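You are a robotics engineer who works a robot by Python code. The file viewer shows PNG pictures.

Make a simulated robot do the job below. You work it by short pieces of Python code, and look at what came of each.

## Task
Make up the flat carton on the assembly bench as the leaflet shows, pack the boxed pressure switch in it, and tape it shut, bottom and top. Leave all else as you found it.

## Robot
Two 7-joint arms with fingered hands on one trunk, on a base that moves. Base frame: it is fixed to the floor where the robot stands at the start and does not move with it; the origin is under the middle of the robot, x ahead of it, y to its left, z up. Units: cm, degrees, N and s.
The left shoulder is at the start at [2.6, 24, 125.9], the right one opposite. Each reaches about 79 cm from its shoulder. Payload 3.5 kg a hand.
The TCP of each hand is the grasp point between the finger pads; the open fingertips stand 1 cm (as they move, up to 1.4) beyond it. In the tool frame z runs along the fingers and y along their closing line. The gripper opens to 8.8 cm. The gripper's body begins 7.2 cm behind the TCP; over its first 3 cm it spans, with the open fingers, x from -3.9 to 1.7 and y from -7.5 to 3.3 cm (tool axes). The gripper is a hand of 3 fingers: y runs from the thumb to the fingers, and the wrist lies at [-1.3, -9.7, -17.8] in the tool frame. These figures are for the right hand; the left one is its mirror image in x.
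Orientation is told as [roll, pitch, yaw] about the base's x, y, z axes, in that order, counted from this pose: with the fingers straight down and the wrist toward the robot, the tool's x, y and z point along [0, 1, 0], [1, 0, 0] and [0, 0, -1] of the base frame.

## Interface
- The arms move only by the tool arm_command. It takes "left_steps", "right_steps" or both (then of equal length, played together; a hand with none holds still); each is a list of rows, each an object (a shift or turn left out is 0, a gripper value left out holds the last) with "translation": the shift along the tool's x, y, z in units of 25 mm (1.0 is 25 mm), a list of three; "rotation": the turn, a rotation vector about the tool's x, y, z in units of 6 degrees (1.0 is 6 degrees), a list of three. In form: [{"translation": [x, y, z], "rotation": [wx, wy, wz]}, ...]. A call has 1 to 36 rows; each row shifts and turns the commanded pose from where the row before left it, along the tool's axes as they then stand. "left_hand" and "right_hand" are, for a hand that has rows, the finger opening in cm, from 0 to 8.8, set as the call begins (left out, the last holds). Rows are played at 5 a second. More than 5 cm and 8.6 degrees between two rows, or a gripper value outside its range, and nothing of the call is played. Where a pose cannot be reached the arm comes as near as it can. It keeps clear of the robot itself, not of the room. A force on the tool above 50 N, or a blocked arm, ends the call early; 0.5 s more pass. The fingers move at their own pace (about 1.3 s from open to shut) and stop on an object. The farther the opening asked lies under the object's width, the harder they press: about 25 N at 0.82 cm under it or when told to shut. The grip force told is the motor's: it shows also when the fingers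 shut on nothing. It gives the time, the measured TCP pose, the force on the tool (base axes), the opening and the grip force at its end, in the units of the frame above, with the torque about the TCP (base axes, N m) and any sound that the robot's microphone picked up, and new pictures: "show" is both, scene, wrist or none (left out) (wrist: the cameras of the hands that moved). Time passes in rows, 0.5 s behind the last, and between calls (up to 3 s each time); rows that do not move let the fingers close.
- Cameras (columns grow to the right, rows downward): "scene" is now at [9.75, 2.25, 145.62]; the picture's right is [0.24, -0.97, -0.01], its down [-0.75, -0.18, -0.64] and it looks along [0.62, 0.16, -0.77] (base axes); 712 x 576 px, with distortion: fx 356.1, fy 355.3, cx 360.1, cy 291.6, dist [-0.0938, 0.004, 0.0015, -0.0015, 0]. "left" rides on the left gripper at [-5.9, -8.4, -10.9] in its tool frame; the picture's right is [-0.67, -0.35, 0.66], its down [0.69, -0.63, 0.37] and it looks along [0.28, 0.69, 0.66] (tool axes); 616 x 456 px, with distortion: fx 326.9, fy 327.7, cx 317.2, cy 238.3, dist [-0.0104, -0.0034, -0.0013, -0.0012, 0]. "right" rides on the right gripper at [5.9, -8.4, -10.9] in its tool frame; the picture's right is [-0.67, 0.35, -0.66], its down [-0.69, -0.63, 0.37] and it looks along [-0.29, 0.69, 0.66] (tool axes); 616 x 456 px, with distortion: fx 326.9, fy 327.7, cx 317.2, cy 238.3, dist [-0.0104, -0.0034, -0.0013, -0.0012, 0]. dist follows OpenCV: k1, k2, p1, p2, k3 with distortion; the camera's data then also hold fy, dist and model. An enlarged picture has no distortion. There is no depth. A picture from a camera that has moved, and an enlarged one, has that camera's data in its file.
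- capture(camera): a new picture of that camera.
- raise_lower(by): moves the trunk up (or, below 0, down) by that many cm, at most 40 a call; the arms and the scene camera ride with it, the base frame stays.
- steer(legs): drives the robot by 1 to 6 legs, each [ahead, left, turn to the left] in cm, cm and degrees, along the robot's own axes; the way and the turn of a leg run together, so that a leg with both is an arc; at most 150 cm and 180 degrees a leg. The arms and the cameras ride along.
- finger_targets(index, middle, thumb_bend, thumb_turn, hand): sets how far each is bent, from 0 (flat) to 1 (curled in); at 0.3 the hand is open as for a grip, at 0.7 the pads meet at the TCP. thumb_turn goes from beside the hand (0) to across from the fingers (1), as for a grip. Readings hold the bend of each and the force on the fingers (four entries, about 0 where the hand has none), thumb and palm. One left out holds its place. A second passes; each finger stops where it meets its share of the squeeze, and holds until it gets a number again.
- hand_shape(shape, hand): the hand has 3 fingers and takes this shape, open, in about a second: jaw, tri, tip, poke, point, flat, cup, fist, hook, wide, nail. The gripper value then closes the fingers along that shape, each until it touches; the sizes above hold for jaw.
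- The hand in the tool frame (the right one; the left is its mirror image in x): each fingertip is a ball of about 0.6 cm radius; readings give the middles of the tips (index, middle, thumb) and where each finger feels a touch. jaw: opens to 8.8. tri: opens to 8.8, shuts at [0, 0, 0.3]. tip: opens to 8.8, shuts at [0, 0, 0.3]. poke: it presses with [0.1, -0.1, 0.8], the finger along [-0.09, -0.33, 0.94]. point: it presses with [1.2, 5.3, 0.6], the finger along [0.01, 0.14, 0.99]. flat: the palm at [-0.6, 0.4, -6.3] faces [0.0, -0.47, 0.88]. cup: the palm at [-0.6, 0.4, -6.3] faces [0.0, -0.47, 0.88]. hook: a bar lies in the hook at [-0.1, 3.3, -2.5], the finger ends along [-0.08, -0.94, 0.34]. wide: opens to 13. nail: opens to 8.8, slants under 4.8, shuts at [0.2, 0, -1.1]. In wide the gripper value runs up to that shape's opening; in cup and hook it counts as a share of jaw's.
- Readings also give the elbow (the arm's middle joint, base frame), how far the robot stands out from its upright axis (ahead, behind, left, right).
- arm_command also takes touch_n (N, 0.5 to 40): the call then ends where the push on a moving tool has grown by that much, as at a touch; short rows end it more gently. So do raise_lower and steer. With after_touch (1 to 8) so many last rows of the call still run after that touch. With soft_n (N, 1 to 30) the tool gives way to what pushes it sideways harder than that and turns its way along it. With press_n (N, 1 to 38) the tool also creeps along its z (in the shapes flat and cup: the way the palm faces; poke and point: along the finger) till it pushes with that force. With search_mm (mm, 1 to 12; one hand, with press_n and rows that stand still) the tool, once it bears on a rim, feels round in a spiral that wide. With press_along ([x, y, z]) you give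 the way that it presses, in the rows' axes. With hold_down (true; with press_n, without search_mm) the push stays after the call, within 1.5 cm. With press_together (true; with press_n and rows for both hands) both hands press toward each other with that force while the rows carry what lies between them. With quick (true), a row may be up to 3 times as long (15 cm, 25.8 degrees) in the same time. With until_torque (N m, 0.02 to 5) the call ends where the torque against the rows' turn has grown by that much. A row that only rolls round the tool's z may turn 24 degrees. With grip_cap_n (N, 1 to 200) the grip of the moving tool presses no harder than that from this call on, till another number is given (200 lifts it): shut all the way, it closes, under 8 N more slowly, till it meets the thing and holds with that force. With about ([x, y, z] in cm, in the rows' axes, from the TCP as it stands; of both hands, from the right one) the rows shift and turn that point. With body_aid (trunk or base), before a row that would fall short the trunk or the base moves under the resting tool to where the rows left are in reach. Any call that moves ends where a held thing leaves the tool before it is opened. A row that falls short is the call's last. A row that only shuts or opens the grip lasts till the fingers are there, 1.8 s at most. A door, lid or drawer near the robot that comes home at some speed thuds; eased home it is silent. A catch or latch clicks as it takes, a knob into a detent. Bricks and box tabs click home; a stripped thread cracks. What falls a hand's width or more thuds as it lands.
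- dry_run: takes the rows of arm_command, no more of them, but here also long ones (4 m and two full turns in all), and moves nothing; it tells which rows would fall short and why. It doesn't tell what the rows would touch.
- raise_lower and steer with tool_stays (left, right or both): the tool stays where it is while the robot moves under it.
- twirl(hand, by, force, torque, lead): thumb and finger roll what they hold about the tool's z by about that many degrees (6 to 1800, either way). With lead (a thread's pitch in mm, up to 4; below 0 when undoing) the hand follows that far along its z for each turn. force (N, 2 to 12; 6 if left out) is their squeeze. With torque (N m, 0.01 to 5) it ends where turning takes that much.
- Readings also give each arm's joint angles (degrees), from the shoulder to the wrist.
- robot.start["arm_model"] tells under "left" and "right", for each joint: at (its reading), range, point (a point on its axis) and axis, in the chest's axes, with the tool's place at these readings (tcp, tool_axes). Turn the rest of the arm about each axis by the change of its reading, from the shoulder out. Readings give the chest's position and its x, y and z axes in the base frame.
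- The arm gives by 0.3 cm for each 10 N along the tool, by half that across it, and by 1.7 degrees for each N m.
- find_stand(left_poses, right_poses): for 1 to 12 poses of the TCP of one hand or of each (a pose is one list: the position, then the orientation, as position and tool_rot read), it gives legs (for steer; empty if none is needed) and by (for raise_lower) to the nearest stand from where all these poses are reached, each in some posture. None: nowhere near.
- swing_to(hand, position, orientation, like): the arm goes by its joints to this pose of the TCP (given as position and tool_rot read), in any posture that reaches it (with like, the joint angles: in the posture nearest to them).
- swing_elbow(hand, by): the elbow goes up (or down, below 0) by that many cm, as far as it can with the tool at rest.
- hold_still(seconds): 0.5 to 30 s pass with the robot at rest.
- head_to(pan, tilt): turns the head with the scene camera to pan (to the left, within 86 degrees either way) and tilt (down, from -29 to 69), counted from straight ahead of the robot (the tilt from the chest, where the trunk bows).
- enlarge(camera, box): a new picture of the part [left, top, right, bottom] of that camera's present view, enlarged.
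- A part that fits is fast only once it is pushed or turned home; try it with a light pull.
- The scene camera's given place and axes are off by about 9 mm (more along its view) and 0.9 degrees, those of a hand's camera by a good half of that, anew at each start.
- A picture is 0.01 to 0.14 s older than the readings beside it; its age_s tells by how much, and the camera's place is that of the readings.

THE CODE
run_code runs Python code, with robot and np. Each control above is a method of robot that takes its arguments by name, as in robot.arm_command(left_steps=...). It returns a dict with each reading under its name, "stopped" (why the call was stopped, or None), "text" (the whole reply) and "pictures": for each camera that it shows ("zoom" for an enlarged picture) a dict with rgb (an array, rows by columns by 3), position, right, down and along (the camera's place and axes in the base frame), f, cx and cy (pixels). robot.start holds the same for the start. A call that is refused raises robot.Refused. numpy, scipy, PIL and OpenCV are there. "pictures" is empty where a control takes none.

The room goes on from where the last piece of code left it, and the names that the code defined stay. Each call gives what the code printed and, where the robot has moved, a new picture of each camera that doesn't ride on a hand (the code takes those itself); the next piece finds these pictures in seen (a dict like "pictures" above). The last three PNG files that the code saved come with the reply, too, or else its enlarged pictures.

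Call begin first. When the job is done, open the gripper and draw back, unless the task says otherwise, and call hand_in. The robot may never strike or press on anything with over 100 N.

Request:
begin()

```text
The code runs in /workdir/runs/start0.
t: 0.0
left_position: [45.08, 34.55, 97.43]
left_tool_rot: [0.0, 0.1, 0.0]
left_force: [0.1, 0.0, -0.2]
left_moment: [0.01, 0.0, 0.03]
left_gripper_width: 8.79
left_finger_force: 0.0
left_shape: jaw
left_bend: [0.3, 0.3, 0.3, 0.97]
left_finger forces: [0.1, 0.0, 0.0, 0.1, 0.0, 0.0]
left_fingertips: [[-0.59, 4.88, 0.19], [0.92, 5.02, 0.26], [-0.07, -4.95, 0.1]]
left_joint angles: [11.2, 43.5, -1.3, 115.7, 64.8, -97.2, 51.2]
left_elbow: [10.15, 44.24, 104.97]
right_position: [45.38, -10.77, 101.07]
right_tool_rot: [-0.2, 0.0, 0.0]
right_force: [0.9, 0.1, 0.0]
right_moment: [-0.03, 0.03, -0.01]
right_gripper_width: 8.76
right_finger_force: 0.0
right_shape: jaw
right_bend: [0.3, 0.3, 0.3, 0.97]
right_finger forces: [0.0, 0.0, 0.0, 0.0, 0.1, 0.0]
right_fingertips: [[0.45, 4.89, 0.24], [-0.95, 4.98, 0.34], [-0.04, -5.0, 0.11]]
right_joint angles: [24.4, -8.6, -10.0, 117.6, 32.4, -129.9, 57.4]
right_elbow: [15.69, -18.13, 99.05]
trunk travel left (down, up): [-33.5, 12.0]
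robot x, y, heading: [-0.01, 0.02, 0.4]
stands out: [51.8, 23.0, 52.0, 30.6]
chest position: [-1.51, 0.17, 126.0]
chest axes: [[0.9991, 0.0, -0.0414], [0.0, 1.0, -0.0012], [0.0414, 0.0012, 0.9991]]
head pan, tilt: [13.7, 47.7]
at 0 s; pictures: scene
```

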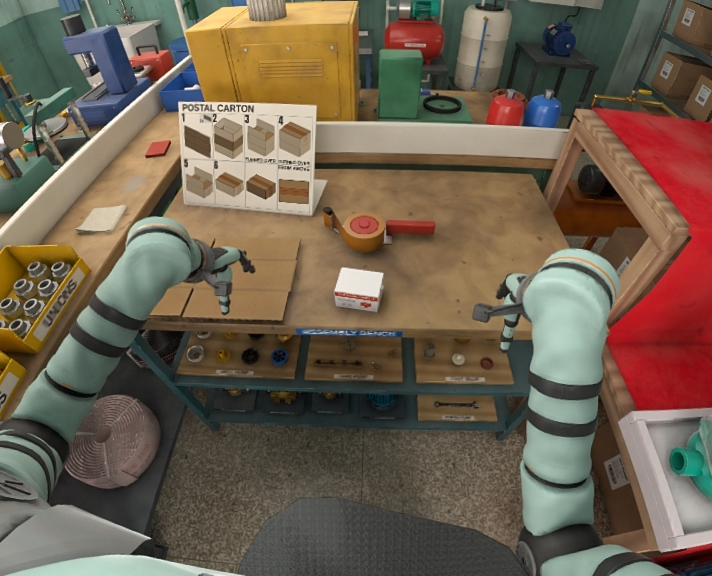

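```python
import cv2, json
from PIL import Image
def save(p,name):
    Image.fromarray(np.array(p['rgb'],dtype=np.uint8)).save(name)
print({k:(v if k not in('pictures','arm_model') else '..') for k,v in robot.start.items() if k!='text'})
print(robot.start['arm_model'])
print({k:v for k,v in robot.start['pictures']['scene'].items() if k!='rgb'})
r=robot.enlarge(camera='scene',box=[170,95,330,220]); save(r['pictures']['zoom'],'a.png')
r=robot.enlarge(camera='scene',box=[310,190,450,320]); save(r['pictures']['zoom'],'b.png')
r=robot.enlarge(camera='scene',box=[130,210,320,340]); save(r['pictures']['zoom'],'c.png')
print({k:v for k,v in r['pictures']['zoom'].items() if k!='rgb'}, r['pictures']['zoom']['rgb'].shape)
```

```text
{'stopped': None, 't': 0.0, 'left_position': [45.08, 34.55, 97.43], 'left_tool_rot': [0.0, 0.1, 0.0], 'left_force': [0.1, 0.0, -0.2], 'left_moment': [0.01, 0.0, 0.03], 'left_gripper_width': 8.79, 'left_finger_force': 0.0, 'left_shape': 'jaw', 'left_bend': [0.3, 0.3, 0.3, 0.97], 'left_finger forces': [0.1, 0.0, 0.0, 0.1, 0.0, 0.0], 'left_fingertips': [[-0.59, 4.88, 0.19], [0.92, 5.02, 0.26], [-0.07, -4.95, 0.1]], 'left_joint angles': [11.2, 43.5, -1.3, 115.7, 64.8, -97.2, 51.2], 'left_elbow': [10.15, 44.24, 104.97], 'right_position': [45.38, -10.77, 101.07], 'right_tool_rot': [-0.2, 0.0, 0.0], 'right_force': [0.9, 0.1, 0.0], 'right_moment': [-0.03, 0.03, -0.01], 'right_gripper_width': 8.76, 'right_finger_force': 0.0, 'right_shape': 'jaw', 'right_bend': [0.3, 0.3, 0.3, 0.97], 'right_finger forces': [0.0, 0.0, 0.0, 0.0, 0.1, 0.0], 'right_fingertips': [[0.45, 4.89, 0.24], [-0.95, 4.98, 0.34], [-0.04, -5.0, 0.11]], 'right_joint angles': [24.4, -8.6, -10.0, 117.6, 32.4, -129.9, 57.4], 'right_elbow': [15.69, -18.13, 99.05], 'trunk travel left (down, up)': [-33.5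, 12.0], 'robot x, y, heading': [-0.01, 0.02, 0.4], 'stands out': [51.8, 23.0, 52.0, 30.6], 'chest position': [-1.51, 0.17, 126.0], 'chest axes': [[0.9991, 0.0, -0.0414], [0.0, 1.0, -0.0012], [0.0414, 0.0012, 0.9991]], 'head pan, tilt': [13.7, 47.7], 'pictures': '..', 'arm_model': '..'}
{'left': {'at': [11.24, 43.5, -1.31, 115.71, 64.8, -97.23, 51.17], 'range': [[-66.0, 170.0], [-23.0, 147.0], [-147.0, 147.0], [2.0, 144.0], [-164.0, 164.0], [-164.0, 164.0], [-172.0, 172.0]], 'point': [[3.78, 17.15, 0.13], [4.17, 23.88, 0.18], [5.76, 30.06, -6.22], [12.3, 44.27, -20.64], [21.39, 42.63, -18.04], [37.11, 35.55, -9.05], [40.6, 35.56, -13.3]], 'axis': [[0.0005, -0.955, -0.2967], [0.9805, -0.0578, 0.1878], [-0.1759, -0.6842, 0.7078], [0.0651, -0.7255, -0.6851], [-0.8087, 0.3639, -0.4621], [-0.8385, -0.5432, -0.0426], [-0.6348, -0.0014, 0.7727]], 'slides': [False, False, False, False, False, False, False], 'tcp': [47.54, 34.31, -26.42], 'tool_axes': [[-0.0003, 1.0, 0.0015], [0.9991, 0.0003, 0.042], [0.042, 0.0015, -0.9991]]}, 'right': {'at': [24.38, -8.55, -9.95, 117.64, 32.41, -129.92, 57.38], 'range': [[-66.0, 170.0], [-23.0, 147.0], [-147.0, 147.0], [2.0, 144.0], [-164.0, 164.0], [-164.0, 164.0], [-172.0, 172.0]], 'point': [[3.78, -17.45, 0.09], [4.61, -24.14, 0.26], [7.98, -22.57, -7.98], [18.35, -18.08, -26.0], [25.89, -15.65, -20.6], [37.43, -12.24, -5.33], [40.92, -12.24, -9.58]], 'axis': [[-0.0004, -0.9557, 0.2944], [-0.9101, -0.1216, -0.396], [0.3734, 0.1735, -0.9113], [0.3341, -0.9416, -0.0424], [0.5934, 0.1752, 0.7856], [0.8809, -0.4673, 0.0755], [0.6342, 0.0003, -0.7732]], 'slides': [False, False, False, False, False, False, False], 'tcp': [47.84, -10.96, -22.7], 'tool_axes': [[0.0005, 1.0, 0.0009], [0.9992, -0.0006, 0.0412], [0.0412, 0.0008, -0.9992]]}}
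{'position': array([  9.75,   2.25, 145.62]), 'right': array([ 0.2362, -0.9717, -0.0086]), 'down': array([-0.7458, -0.1756, -0.6427]), 'along': array([ 0.6229,  0.1582, -0.7661]), 'f': 356.1, 'cx': 360.1, 'cy': 291.6, 'fy': 355.3, 'dist': array([-0.0938,  0.004 ,  0.0015, -0.0015,  0.    ]), 'model': 'radial', 'age_s': 0.045}
{'position': array([  9.75,   2.25, 145.62]), 'right': array([ 0.2362, -0.9717, -0.0086]), 'down': array([-0.7458, -0.1756, -0.6427]), 'along': array([ 0.6229,  0.1582, -0.7661]), 'f': 1263.1, 'cx': 854.2, 'cy': 352.0, 'age_s': 0.045} (577, 712, 3)
at 0 s; pictures: a.png, b.png, c.png
```

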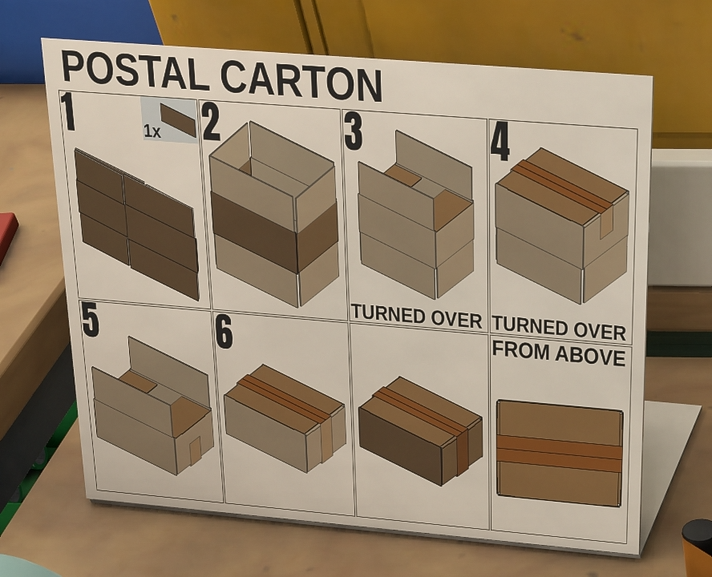

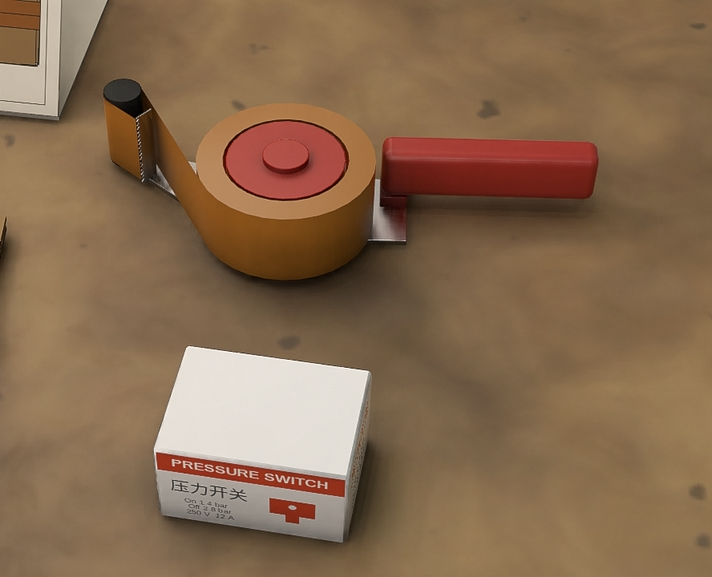

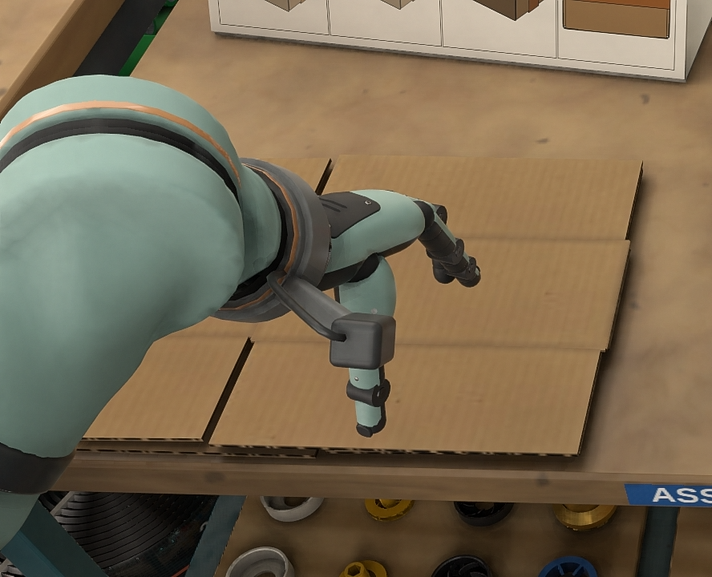

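```python
r=robot.enlarge(camera='scene',box=[178,110,250,168]); save(r['pictures']['zoom'],'a.png')
r=robot.enlarge(camera='scene',box=[243,112,320,172]); save(r['pictures']['zoom'],'b.png')
r=robot.enlarge(camera='scene',box=[178,155,320,215]); save(r['pictures']['zoom'],'c.png')
```

```text
at 0 s; pictures: a.png, b.png, c.png
```

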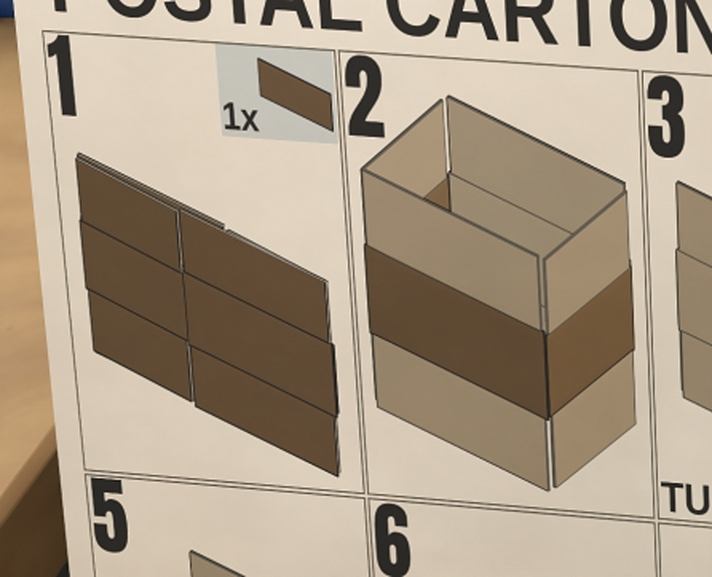

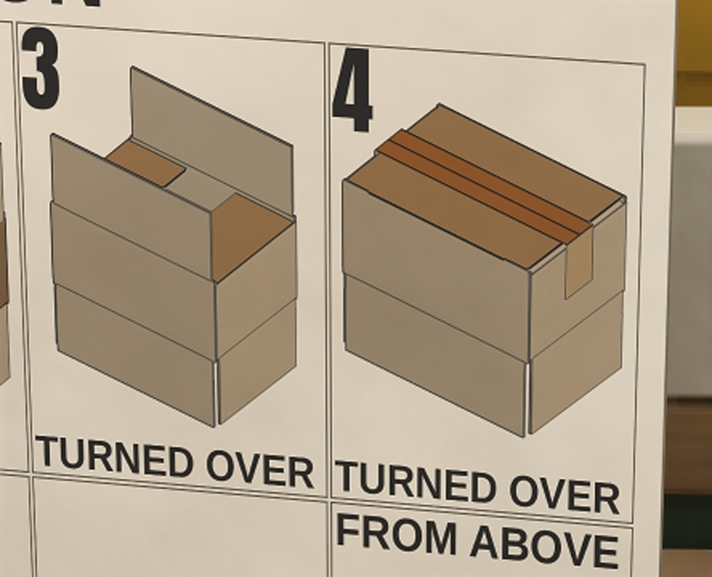

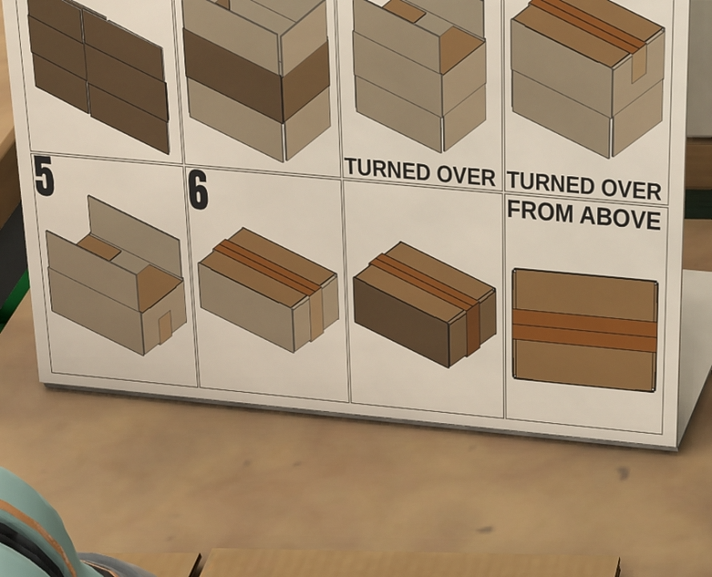

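```python
r=robot.capture(camera='left'); save(r['pictures']['left'],'a.png'); L0=r['pictures']['left']
r=robot.capture(camera='right'); save(r['pictures']['right'],'b.png'); R0=r['pictures']['right']
r=robot.enlarge(camera='scene',box=[315,195,395,260]); save(r['pictures']['zoom'],'c.png')
for p in (L0,R0): print({k:v for k,v in p.items() if k!='rgb'})
```

```text
{'position': array([ 36.65,  28.53, 108.17]), 'right': array([-0.3484, -0.67  , -0.6555]), 'down': array([-0.6306,  0.685 , -0.3649]), 'along': array([ 0.6935,  0.2863, -0.6612]), 'f': 326.9, 'cx': 317.2, 'cy': 238.3, 'fy': 327.7, 'dist': array([-0.0104, -0.0034, -0.0013, -0.0012,  0.    ]), 'model': 'radial', 'age_s': 0.015}
{'position': array([ 37.11,  -4.92, 112.19]), 'right': array([ 0.3487, -0.6696,  0.6559]), 'down': array([-0.6301, -0.6854, -0.3648]), 'along': array([ 0.6939, -0.2861, -0.6609]), 'f': 326.9, 'cx': 317.2, 'cy': 238.3, 'fy': 327.7, 'dist': array([-0.0104, -0.0034, -0.0013, -0.0012,  0.    ]), 'model': 'radial', 'age_s': 0.043}
at 0 s; pictures: a.png, b.png, c.png
```

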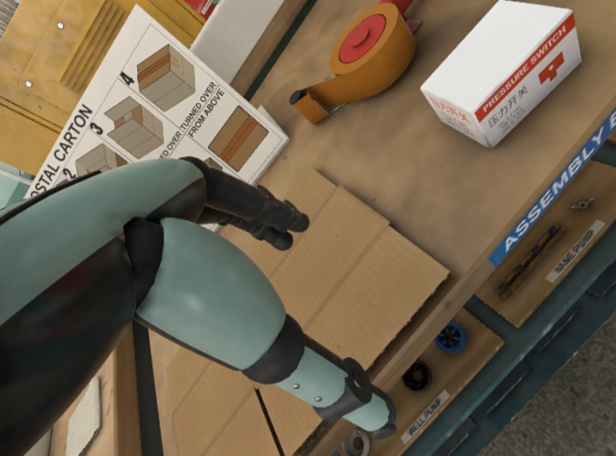

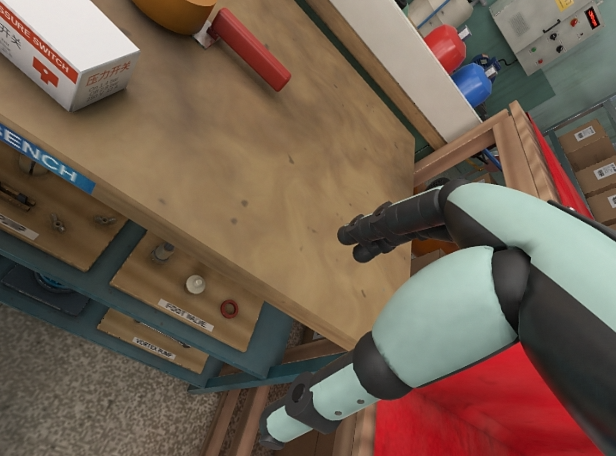

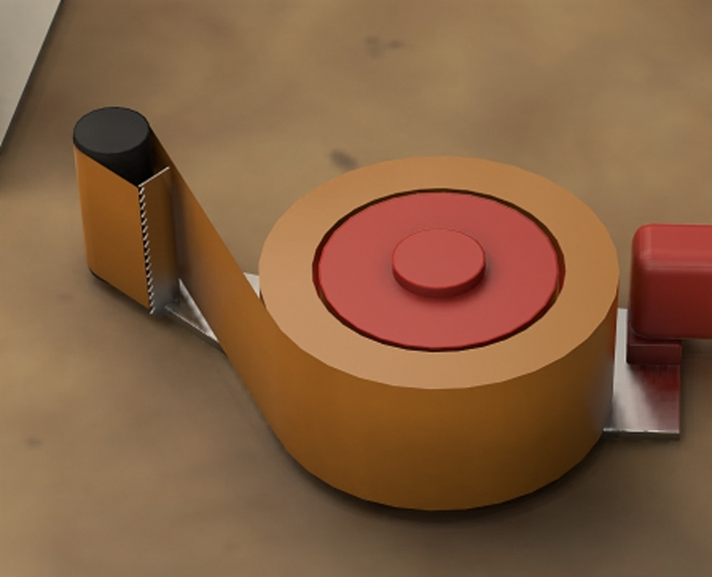

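```python
from scipy.spatial.transform import Rotation as Ro
R0m=np.array([[0,1,0],[1,0,0],[0,0,-1]],float).T
def rpy2R(rpy): return Ro.from_euler('xyz',rpy,degrees=True).as_matrix()@R0m
def R2rpy(R): return Ro.from_matrix(R@R0m.T).as_euler('xyz',degrees=True)
def ray(p,uv):
    K=np.array([[p['f'],0,p['cx']],[0,p.get('fy',p['f']),p['cy']],[0,0,1]],float)
    d=np.array(p['dist'],float) if 'dist' in p and p['dist'] is not None else np.zeros(5)
    n=cv2.undistortPointsIter(np.array([[uv]],float),K,d,None,None,(3,50,1e-9))[0,0]
    v=n[0]*np.array(p['right'])+n[1]*np.array(p['down'])+np.array(p['along'])
    return np.array(p['position'],float),v/np.linalg.norm(v)
def onz(p,uv,z):
    o,v=ray(p,uv); return o+v*(z-o[2])/v[2]
def onplane(p,uv,pt,n):
    o,v=ray(p,uv); n=np.array(n,float); return o+v*((np.array(pt)-o)@n)/(v@n)
def tri(*obs):
    A=np.zeros((3,3));b=np.zeros(3);rs=[]
    for p,uv in obs:
        o,v=ray(p,uv);M=np.eye(3)-np.outer(v,v);A+=M;b+=M@o;rs.append((o,M))
    x=np.linalg.solve(A,b)
    return x.round(2),[round(float(np.linalg.norm(M@(x-o))),2) for o,M in rs]
def proj(p,X):
    X=np.atleast_2d(np.array(X,float))-np.array(p['position'])
    c=np.stack([X@np.array(p['right']),X@np.array(p['down']),X@np.array(p['along'])],1)
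    K=np.array([[p['f'],0,p['cx']],[0,p.get('fy',p['f']),p['cy']],[0,0,1]],float)
    d=np.array(p['dist'],float) if 'dist' in p and p['dist'] is not None else np.zeros(5)
    return cv2.projectPoints(c,np.zeros(3),np.zeros(3),K,d)[0][:,0]
np.set_printoptions(precision=2,suppress=True)
S0=robot.start['pictures']['scene']
zb=robot.enlarge(camera='scene',box=[310,190,450,320])['pictures']['zoom']
zc=robot.enlarge(camera='scene',box=[130,210,320,340])['pictures']['zoom']
print('carton near right corner',tri((zc,(579,455)),(L0,(450,272))))
print('carton far right',tri((zc,(642,161)),(L0,(312,168))))
print('box bottom front left',tri((zb,(162,515)),(L0,(491,148))))
print('box top front left',tri((zb,(155,450)),(L0,(476,121))))
print('box top back left',tri((zb,(188,348)),(L0,(420,88))))
print('box bottom front right',tri((zb,(345,542)),(R0,(72,112)),(L0,(582,62))))
print('box top front right',tri((zb,(346,480)),(R0,(78,73)),(L0,(573,10))))
print('box top back right',tri((zb,(371,372)),(R0,(139,50))))
print('roller top',tri((zb,(122,90)),(L0,(297,96))))
print('hub top',tri((zb,(286,153)),(L0,(360,35))))
```

```text
carton near right corner (array([51.05, 31.01, 79.56]), [0.0, 0.0])
carton far right (array([77.48, 36.01, 80.4 ]), [0.26, 0.26])
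box bottom front left (array([57.98, 20.33, 79.55]), [0.07, 0.07])
box top front left (array([58.04, 20.46, 84.33]), [0.28, 0.28])
box top back left (array([65.17, 20.63, 85.17]), [0.11, 0.11])
box bottom front right (array([58.24, 10.39, 79.83]), [0.05, 0.34, 0.29])
box top front right (array([58.  , 10.46, 85.39]), [0.11, 0.21, 0.11])
box top back right (array([65.12, 10.54, 85.84]), [0.14, 0.14])
roller top (array([84.64, 30.12, 85.9 ]), [0.21, 0.21])
hub top (array([80.94, 18.86, 86.07]), [0.08, 0.08])
at 0 s; pictures: 011_zoom.png, 012_zoom.png
```

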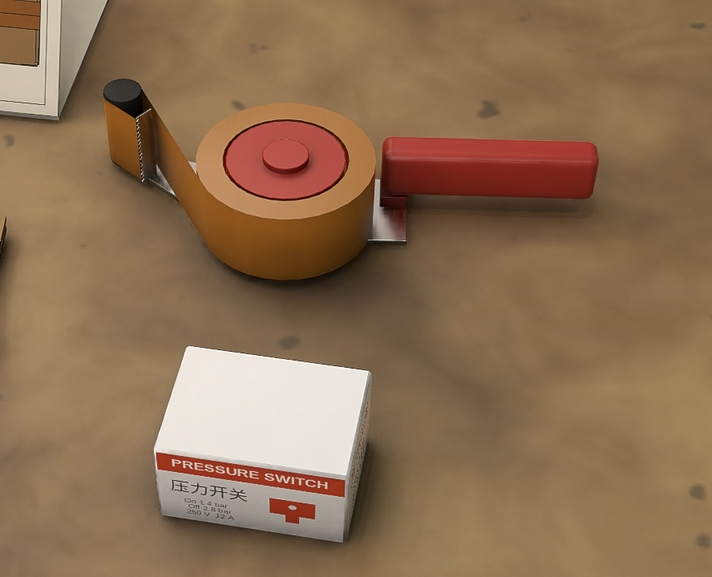

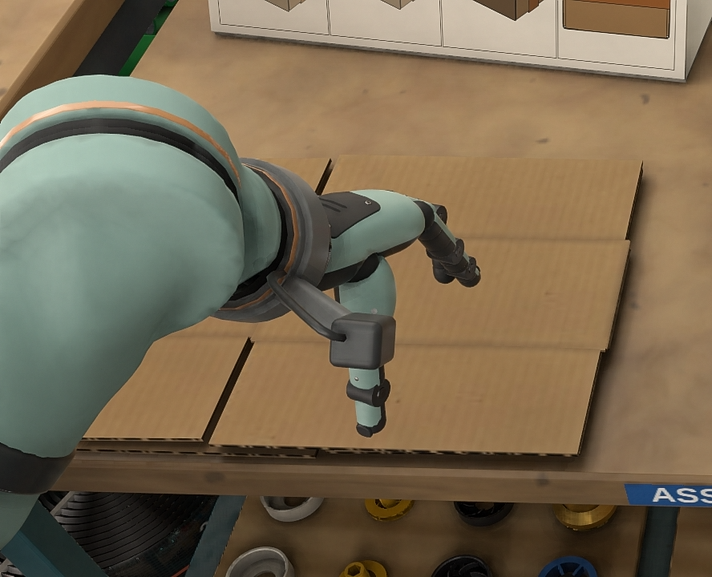

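```python
ST={'r':robot.start}
def upd(r):
    ST['r']={**ST['r'],**r}; return r
def pose(h):
    r=ST['r']; return np.array(r[h+'_position'],float), rpy2R(r[h+'_tool_rot'])
def brief(r=None,hs=('left','right')):
    r=r or ST['r']
    s=f"t={r.get('t')} stopped={r.get('stopped')}"
    for h in hs:
        s+=f"\n {h}: p={r[h+'_position']} rot={r[h+'_tool_rot']} F={r[h+'_force']} M={r[h+'_moment']} w={r[h+'_gripper_width']} g={r[h+'_finger_force']} ff={r[h+'_finger forces']} j={r[h+'_joint angles']}"
    print(s)
    for l in r.get('text','').split('\n'):
        if any(k in l.lower() for k in ('sound','heard','short','touch','note','click','thud')): print('  >',l)
def mkrows(p,R,wps,step=2.5,astep=6,n=None):
    """wps: list of (pos,R[,nrows]); returns rows"""
    rows=[]
    for w in wps:
        p1=p if w[0] is None else np.array(w[0],float); R1=R if w[1] is None else w[1]
        rv=Ro.from_matrix(R.T@R1).as_rotvec()
        k=max(1,int(np.ceil(max(np.linalg.norm(p1-p)/step,np.degrees(np.linalg.norm(rv))/astep)-1e-6)))
        if len(w)>2: k=w[2]
        Rc=R.copy()
        for i in range(k):
            rows.append({'translation':list(map(float,Rc.T@(p1-p)/k/2.5)),'rotation':list(map(float,np.degrees(rv)/k/6))})
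            Rc=Rc@Ro.from_rotvec(rv/k).as_matrix()
        p,R=p1,R1
    return rows
Z={'translation':[0,0,0],'rotation':[0,0,0]}
def play(rowsd,quiet=False,**kw):
    n=max(len(v) for v in rowsd.values())
    rowsd={h:v+[Z]*(n-len(v)) for h,v in rowsd.items()}
    for i in range(0,n,36):
        r=upd(robot.arm_command(**{h+'_steps':v[i:i+36] for h,v in rowsd.items()},**kw))
        if r['stopped']: break
    if not quiet: brief(r,tuple(rowsd))
    return r
def path(h,wps,step=2.5,astep=6,w=None,quiet=False,**kw):
    p,R=pose(h)
    if w is not None: kw[h+'_hand']=w
    return play({h:mkrows(p,R,wps,step,astep)},quiet=quiet,**kw)
def go(h,pos=None,R=None,**kw): return path(h,[(pos,R)],**kw)
def mv(h,d,**kw): return path(h,[(pose(h)[0]+np.array(d,float),None)],**kw)
def grip(h,w,n=1,**kw):
    kw[h+'_hand']=w
    return play({h:[Z]*n},**kw)
def dry(h,wps):
    p,R=pose(h)
    rows=mkrows(p,R,wps,step=8,astep=15)
    r=robot.dry_run(**{h+'_steps':rows[:36]}); print(len(rows),r['text'][:700]); return r
def cap(c,name=None):
    p=robot.capture(camera=c)['pictures'][c]
    if name: save(p,name)
    return p
def zoom(c,box,name=None):
    p=robot.enlarge(camera=c,box=list(box))['pictures']['zoom']
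    if name: save(p,name)
    return p
r=go('left',[32,34,108])
print(r['text'])
```

```text
t=2.6 stopped=None
 left: p=[31.78, 34.01, 108.03] rot=[-0.1, 0.1, 0.0] F=[0.6, -0.2, 0.2] M=[0.05, 0.02, 0.02] w=8.79 g=0.1 ff=[0.0, 0.0, 0.0, 0.1, 0.1, 0.0] j=[-33.3, 95.1, 30.7, 143.8, 79.6, -69.2, 77.0]
t: 2.6
left_position: [31.78, 34.01, 108.03]
left_tool_rot: [-0.1, 0.1, 0.0]
left_force: [0.6, -0.2, 0.2]
left_moment: [0.05, 0.02, 0.02]
left_gripper_width: 8.79
left_finger_force: 0.1
left_shape: jaw
left_bend: [0.3, 0.3, 0.3, 0.97]
left_finger forces: [0.0, 0.0, 0.0, 0.1, 0.1, 0.0]
left_fingertips: [[-0.59, 4.88, 0.19], [0.92, 5.02, 0.26], [-0.07, -4.95, 0.1]]
left_joint angles: [-33.3, 95.1, 30.7, 143.8, 79.6, -69.2, 77.0]
left_elbow: [0.72, 54.13, 130.08]
right_position: [45.5, -10.67, 101.07]
right_tool_rot: [-0.3, 0.1, 0.0]
right_force: [-0.4, 1.0, -0.9]
right_moment: [-0.01, 0.02, 0.02]
right_gripper_width: 8.77
right_finger_force: 0.1
right_shape: jaw
right_bend: [0.3, 0.3, 0.3, 0.97]
right_finger forces: [0.0, 0.0, 0.0, 0.1, 0.1, 0.1]
right_fingertips: [[0.45, 4.89, 0.24], [-0.95, 4.98, 0.34], [-0.04, -5.0, 0.11]]
right_joint angles: [24.6, -8.5, -9.8, 117.4, 32.5, -129.9, 57.4]
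right_elbow: [15.91, -17.78, 99.04]
left joints allow a turn about the tool's z of: [120.0, 0.0]
trunk travel left (down, up): [-33.5, 12.0]
robot x, y, heading: [-0.01, 0.02, 0.4]
stands out: [51.9, 23.0, 61.1, 30.5]
chest position: [-1.55, 0.19, 125.95]
chest axes: [[0.9991, -0.0001, -0.0412], [0.0001, 1.0, -0.0013], [0.0412, 0.0013, 0.9991]]
head pan, tilt: [13.7, 47.7]
at 3 s; pictures: scene
```

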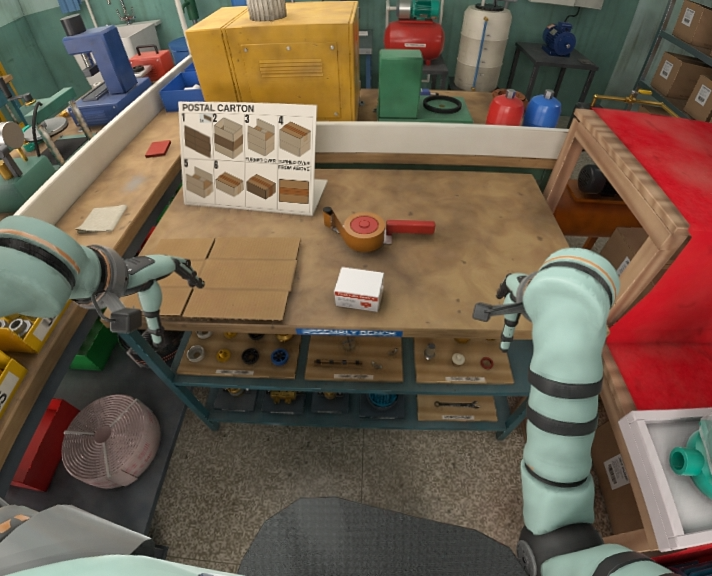

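```python
S1=seen['scene']
zc=zoom('scene',[110,215,310,335],'a.png')
zd=zoom('scene',[150,295,230,335],'b.png')
L1=cap('left','c.png')
for n,uv in dict(FR=(535,173),edgeR1=(567,240),near1=(400,334),near2=(200,328),far=(340,169),leaf1=(184,204),leaf2=(313,216),leaf3=(327,181),handle=(432,227)).items(): print(n,onz(S1,uv,79.8))
```

```text
FR [130.27 -31.1   79.8 ]
edgeR1 [ 95.49 -37.06  79.8 ]
near1 [53.37  4.44 79.8 ]
near2 [44.39 48.65 79.8 ]
far [115.52  35.68  79.8 ]
leaf1 [85.84 78.91 79.8 ]
leaf2 [88.47 36.33 79.8 ]
leaf3 [107.32  37.84  79.8 ]
handle [91.45  1.49 79.8 ]
at 3 s; pictures: a.png, b.png, c.png
```

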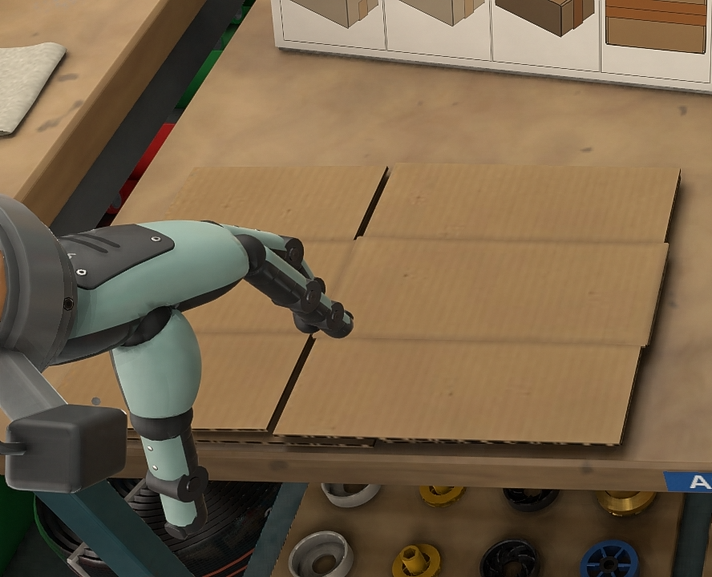

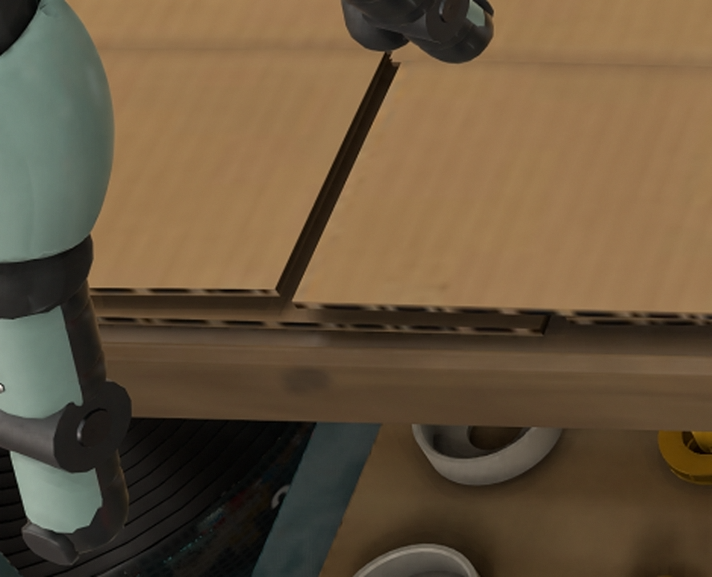

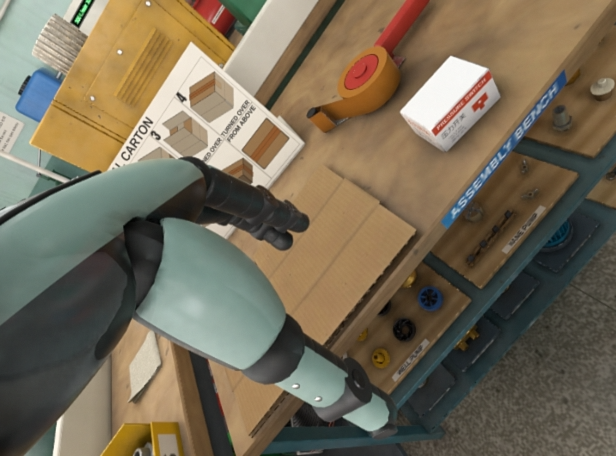

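```python
pts=dict(nearR=(621,437),creaseR1=(648,345),creaseR2=(668,243),farR=(681,169),farM=(389,166),cM2=(357,238),cM1=(312,336),nearM=(273,432),farL=(193,168))
P={n:onz(zc,uv,80.7) for n,uv in pts.items()}
for n in P: print(n,P[n])
d=lambda a,b: round(float(np.linalg.norm(P[a]-P[b])),2)
print('flap',d('nearR','creaseR1'),d('cM1','nearM'),'wall',d('creaseR1','creaseR2'),d('cM1','cM2'),'flap',d('creaseR2','farR'),d('cM2','farM'),'L',d('cM1','creaseR1'),d('cM2','creaseR2'),'W',d('farM','farL'))
r=upd(robot.head_to(pan=60,tilt=50)); save(r['pictures']['scene'],'a.png'); SL=r['pictures']['scene']
r=upd(robot.head_to(pan=-60,tilt=50)); save(r['pictures']['scene'],'b.png'); SR=r['pictures']['scene']
r=upd(robot.head_to(pan=30,tilt=48))
```

```text
nearR [50.92 30.73 80.7 ]
creaseR1 [58.98 31.86 80.7 ]
creaseR2 [69.07 34.05 80.7 ]
farR [77.4  35.99 80.7 ]
farM [72.28 59.6  80.7 ]
cM2 [64.05 57.87 80.7 ]
cM1 [54.2 55.9 80.7]
nearM [45.87 53.89 80.7 ]
farL [68.37 75.29 80.7 ]
flap 8.14 8.57 wall 10.32 10.05 flap 8.55 8.4 L 24.51 24.34 W 16.18
at 9 s; pictures: scene, a.png, b.png
```

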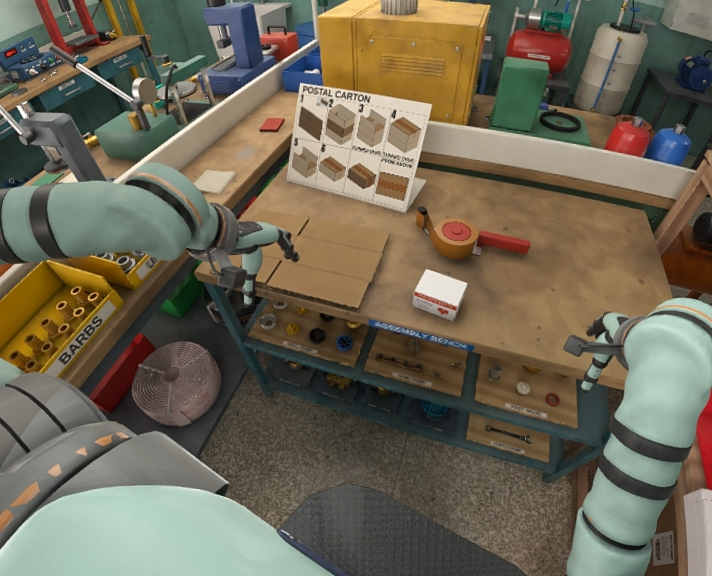

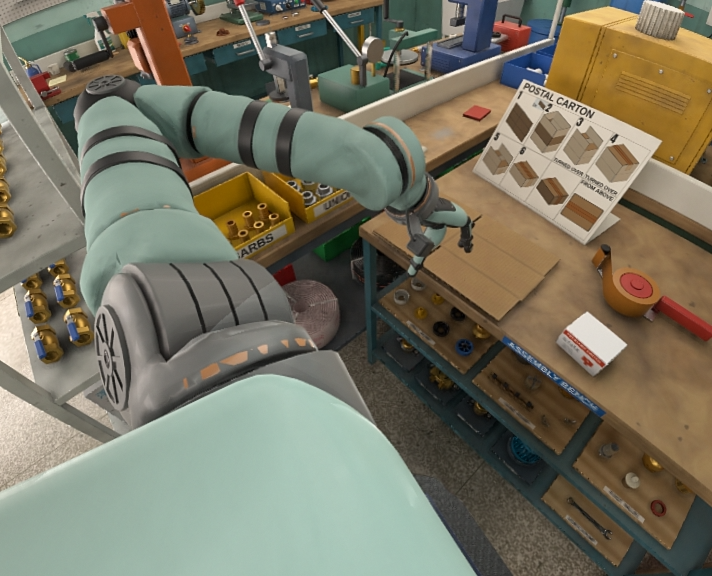

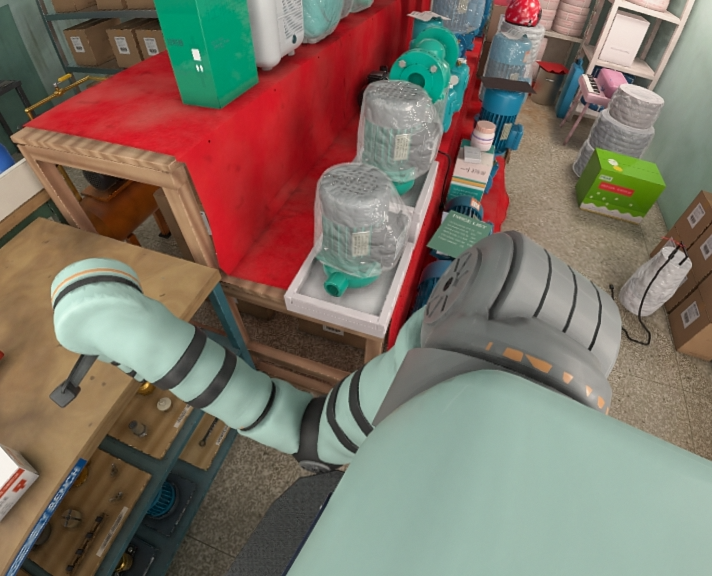

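```python
AM=robot.start['arm_model']
def fk_chest(h,q):
    m=AM[h]; R=np.eye(3); t=np.zeros(3); pts=[];axs=[]
    for i in range(7):
        a=np.array(m['axis'][i]);a=a/np.linalg.norm(a); p=np.array(m['point'][i])
        pts.append(R@p+t); axs.append(R@a)
        Ri=Ro.from_rotvec(a*np.radians(q[i]-m['at'][i])).as_matrix()
        t=R@(p-Ri@p)+t; R=R@Ri
    return R@np.array(m['tcp'])+t, R@np.array(m['tool_axes']).T, np.array(pts), np.array(axs)
def chest(r=None):
    r=r or ST['r']; return np.array(r['chest position']), np.array(r['chest axes']).T
def fk(h,q,ch=None):
    c,C=ch or chest(); p,R,pts,axs=fk_chest(h,q); return C@p+c, C@R, pts@C.T+c, axs@C.T
for h in('left','right'):
    p,R,pts,_=fk(h,ST['r'][h+'_joint angles']); print(h,p,R2rpy(R),pose(h)[0],pts[3])
go('left',[40,28,102])
r=upd(robot.head_to(pan=60,tilt=50)); SL=r['pictures']['scene']; save(SL,'a.png')
r=upd(robot.raise_lower(by=11)); brief(); print(r['chest position'],r['chest axes'])
SL2=cap('scene','b.png')
```

```text
left [ 31.69  33.93 108.24] [ 0.01 -0.01 -0.03] [ 31.74  34.04 108.06] [  0.63  54.04 129.85]
right [ 45.32 -10.8  101.34] [-0.07  0.05 -0.04] [ 45.59 -10.76 101.18] [ 15.74 -17.87  99.25]
t=10.7 stopped=None
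 left: p=[40.14, 27.76, 102.18] rot=[0.2, 0.0, 0.1] F=[-0.2, -0.1, -0.8] M=[0.0, -0.01, 0.0] w=8.79 g=0.1 ff=[0.1, 0.0, 0.0, 0.0, 0.0, 0.0] j=[-54.8, 142.8, 33.1, 128.5, 47.6, -42.4, 119.7]
t=14.0 stopped=None
 left: p=[40.16, 27.72, 112.8] rot=[0.1, -0.1, 0.1] F=[-0.3, 0.4, 0.8] M=[-0.05, 0.02, -0.01] w=8.79 g=0.0 ff=[0.0, 0.0, 0.1, 0.1, 0.0, 0.0] j=[-59.0, 145.4, 34.2, 125.4, 47.0, -40.3, 119.8]
 right: p=[45.53, -10.71, 111.94] rot=[-0.3, 0.1, -0.1] F=[0.4, -0.5, 0.9] M=[-0.02, 0.03, 0.0] w=8.77 g=0.0 ff=[0.1, 0.0, 0.0, 0.1, 0.1, 0.1] j=[29.5, 12.4, -23.3, 115.1, 52.3, -130.5, 81.4]
[-2.7, 0.07, 136.95] [[1.0, 0.0, -0.0025], [0.0, 1.0, -0.0008], [0.0025, 0.0008, 1.0]]
at 14 s; pictures: scene, a.png, b.png
```

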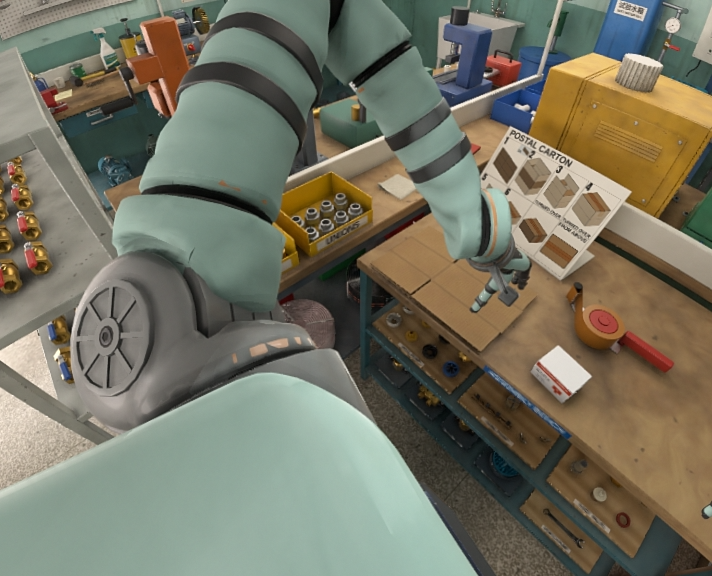

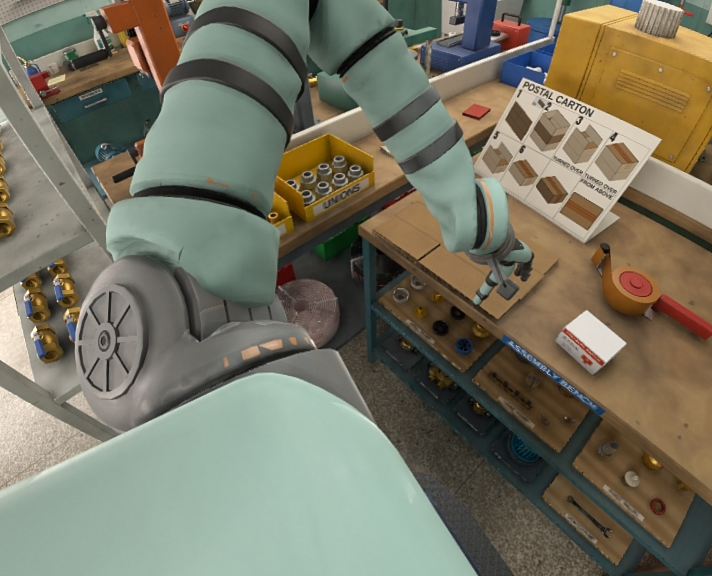

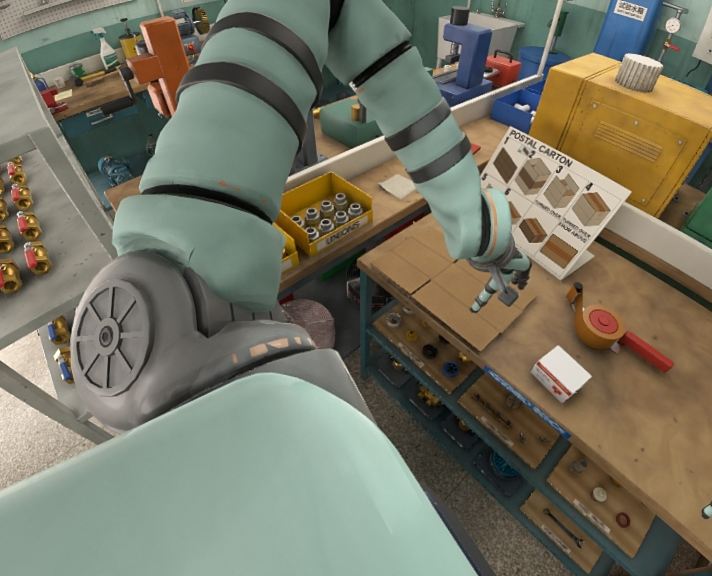

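```python
print('shelf corner',tri((SL,(16,48)),(SL2,(21,50))))
print('unions corner',tri((SL,(374,160)),(SL2,(371,200))))
print('unions back',tri((SL,(329,135)),(SL2,(329,172))))
print('bench near left corner',tri((SL,(359,226)),(SL2,(358,259))))
print('leaflet top left',tri((SL,(525,78)),(SL2,(510,125))))
print('leaflet top right',tri((SL,(661,140)),(SL2,(631,192))))
print('leaflet bottom right',tri((SL,(585,244)),(SL2,(561,281))))
print('red card',tri((SL,(476,112)),(SL2,(474,147))))
print(ST['r']['left_elbow'])
r=upd(robot.swing_elbow(hand='left',by=-35)); brief(); print(r['left_elbow'])
r=upd(robot.head_to(pan=85,tilt=40)); SL3=r['pictures']['scene']; save(SL3,'a.png')
r=upd(robot.head_to(pan=-50,tilt=50)); SR2=r['pictures']['scene']; save(SR2,'b.png')
r=upd(robot.raise_lower(by=-11));
r=upd(robot.head_to(pan=85,tilt=40)); SL4=r['pictures']['scene']
```

```text
shelf corner (array([-105.86,  517.3 ,   81.78]), [2.73, 2.73])
unions corner (array([51.15, 82.83, 92.92]), [0.24, 0.24])
unions back (array([ 48.71, 106.02,  91.03]), [0.35, 0.35])
bench near left corner (array([41.55, 74.79, 79.55]), [0.09, 0.09])
leaflet top left (array([103.96,  81.47, 105.52]), [0.35, 0.35])
leaflet top right (array([103.61,  37.5 , 106.59]), [0.0, 0.0])
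leaflet bottom right (array([88.6 , 36.16, 80.66]), [0.04, 0.04])
red card (array([112.55, 104.14,  84.39]), [1.42, 1.42])
[17.31, 42.93, 153.08]
t=14.7 stopped=None
 left: p=[40.09, 27.88, 112.89] rot=[0.2, 0.0, 0.1] F=[0.0, -1.1, 1.1] M=[0.03, 0.0, 0.01] w=8.79 g=0.0 ff=[0.0, 0.0, 0.0, 0.0, 0.0, 0.0] j=[-65.2, 141.3, 41.9, 125.1, 51.1, -44.3, 113.6]
 right: p=[45.4, -10.77, 112.15] rot=[-0.3, 0.1, 0.0] F=[0.6, -0.4, 0.0] M=[0.04, 0.0, 0.02] w=8.77 g=0.1 ff=[0.1, 0.0, 0.1, 0.0, 0.1, 0.0] j=[29.4, 12.5, -23.4, 115.1, 52.1, -130.4, 81.4]
[17.08, 44.88, 150.92]
at 23 s; pictures: scene, a.png, b.png
```

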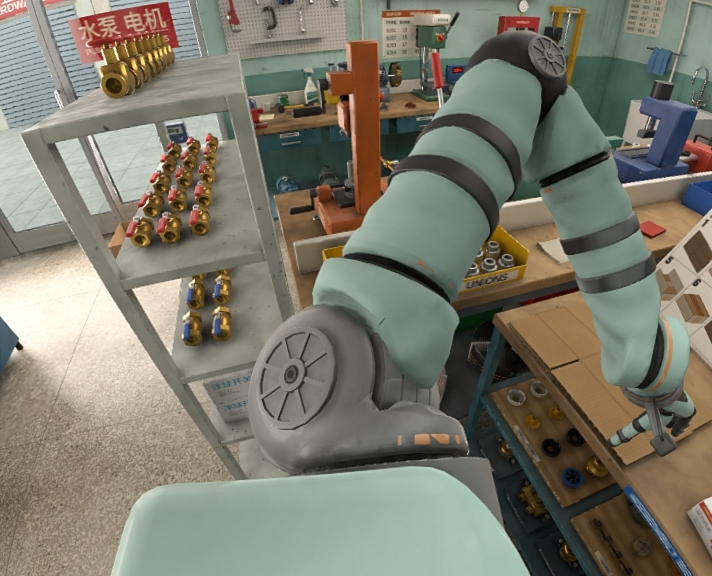

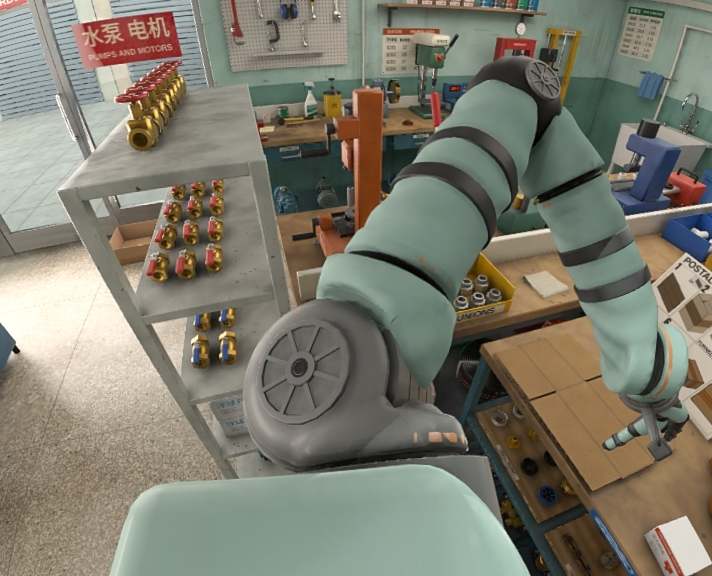

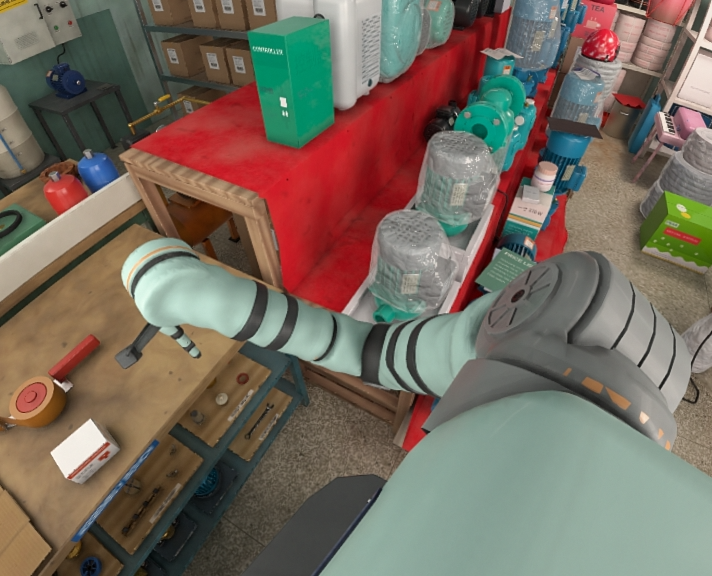

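```python
TH=np.radians(11.5); Rb=Ro.from_rotvec([0,0,TH]).as_matrix()
B=lambda v: Rb@np.array(v,float)      # bench frame -> base
iB=lambda v: (Rb.T@np.array(v,float).T).T
for n,o in dict(shelfNR=((SL3,(264,152)),(SL4,(244,92))),shelfNL=((SL3,(58,192)),(SL4,(21,131))),redTopFar=((SR,(10,138)),(SR2,(120,155))),redTopNear=((SR,(185,165)),(SR2,(263,199))),motor=((SR,(357,180)),(SR2,(410,232))),green=((SR,(220,108)),(SR2,(300,148)))).items():
    x,e=tri(*o); print(n,x,iB(x),e)
for n,x in dict(unions=[51.15,82.83,92.92],benchNL=[41.55,74.79,79.55],leafBR=[88.6,36.16,80.66],leafTR=[103.61,37.5,106.59],leafTL=[103.96,81.47,105.52],near1=[53.37,4.44,79.8],box=[58.1,15.3,80],hub=[80.94,18.86,86],roller=[84.64,30.12,85.9]).items(): print(n,iB(x))
for n in P: print(n,iB(P[n]))
print('base front',onz(S1,(335,497),30),onz(S1,(335,497),20))
from scipy.optimize import least_squares
def ik(h,p,R,q0,ch=None,reg=0.002,qreg=None):
    c,C=ch or chest(); pc=C.T@(np.array(p)-c); Rc=C.T@R
    rg=np.array(AM[h]['range']); q0=np.clip(q0,rg[:,0]+1,rg[:,1]-1); qr=q0 if qreg is None else np.array(qreg)
    def f(q):
        pp,RR,_,_=fk_chest(h,q)
        return np.r_[pp-pc,Ro.from_matrix(RR@Rc.T).as_rotvec()*30,reg*(q-qr)]
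    s=least_squares(f,q0,bounds=(rg[:,0],rg[:,1]),max_nfev=60)
    return s.x,float(np.linalg.norm(s.fun[:6]))
brief(); print(chest())
```

```text
shelfNR [-11.86  76.14 136.84] [  3.56  76.98 136.84] [0.18, 0.18]
shelfNL [-40.68  60.42 138.46] [-27.82  67.32 138.46] [0.09, 0.09]
redTopFar [128.98 -35.01 103.21] [119.41 -60.02 103.21] [0.39, 0.39]
redTopNear [ 76.73 -51.45  99.98] [ 64.93 -65.71  99.98] [0.19, 0.19]
motor [ 34.79 -59.52 105.85] [ 22.23 -65.26 105.85] [0.17, 0.17]
green [ 81.5  -70.12 105.61] [ 65.88 -84.96 105.61] [0.23, 0.23]
unions [66.64 70.97 92.92]
benchNL [55.63 65.   79.55]
leafBR [94.03 17.77 80.66]
leafTR [109.01  16.09 106.59]
leafTL [118.12  59.11 105.52]
near1 [53.18 -6.29 79.8 ]
box [59.98  3.41 80.  ]
hub [83.08  2.34 86.  ]
roller [88.95 12.64 85.9 ]
nearR [56.02 19.96 80.7 ]
creaseR1 [64.15 19.46 80.7 ]
creaseR2 [74.47 19.6  80.7 ]
farR [83.02 19.83 80.7 ]
farM [82.71 43.99 80.7 ]
cM2 [74.31 43.93 80.7 ]
cM1 [64.25 43.97 80.7 ]
nearM [55.69 43.66 80.7 ]
farL [82.01 60.15 80.7 ]
base front [25.93 14.69 30.  ] [27.34 15.77 20.  ]
t=23.1 stopped=None
 left: p=[40.12, 27.71, 102.04] rot=[-0.2, 0.1, 0.1] F=[-0.3, -0.3, 0.6] M=[0.04, 0.02, 0.0] w=8.79 g=0.1 ff=[0.0, 0.0, 0.1, 0.1, 0.1, 0.1] j=[-55.8, 142.3, 33.8, 128.2, 48.0, -42.1, 118.7]
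 right: p=[45.43, -10.76, 101.12] rot=[-0.2, 0.1, 0.0] F=[0.5, 0.1, 0.2] M=[0.0, -0.01, 0.01] w=8.77 g=0.0 ff=[0.0, 0.0, 0.1, 0.0, 0.1, 0.1] j=[30.5, 12.8, -23.3, 118.0, 53.9, -133.7, 83.9]
(array([ -1.57,   0.23, 125.9 ]), array([[ 1.  ,  0.  ,  0.04],
       [ 0.  ,  1.  ,  0.  ],
       [-0.04, -0.  ,  1.  ]]))
at 23 s; pictures: none, as the robot has not moved
```

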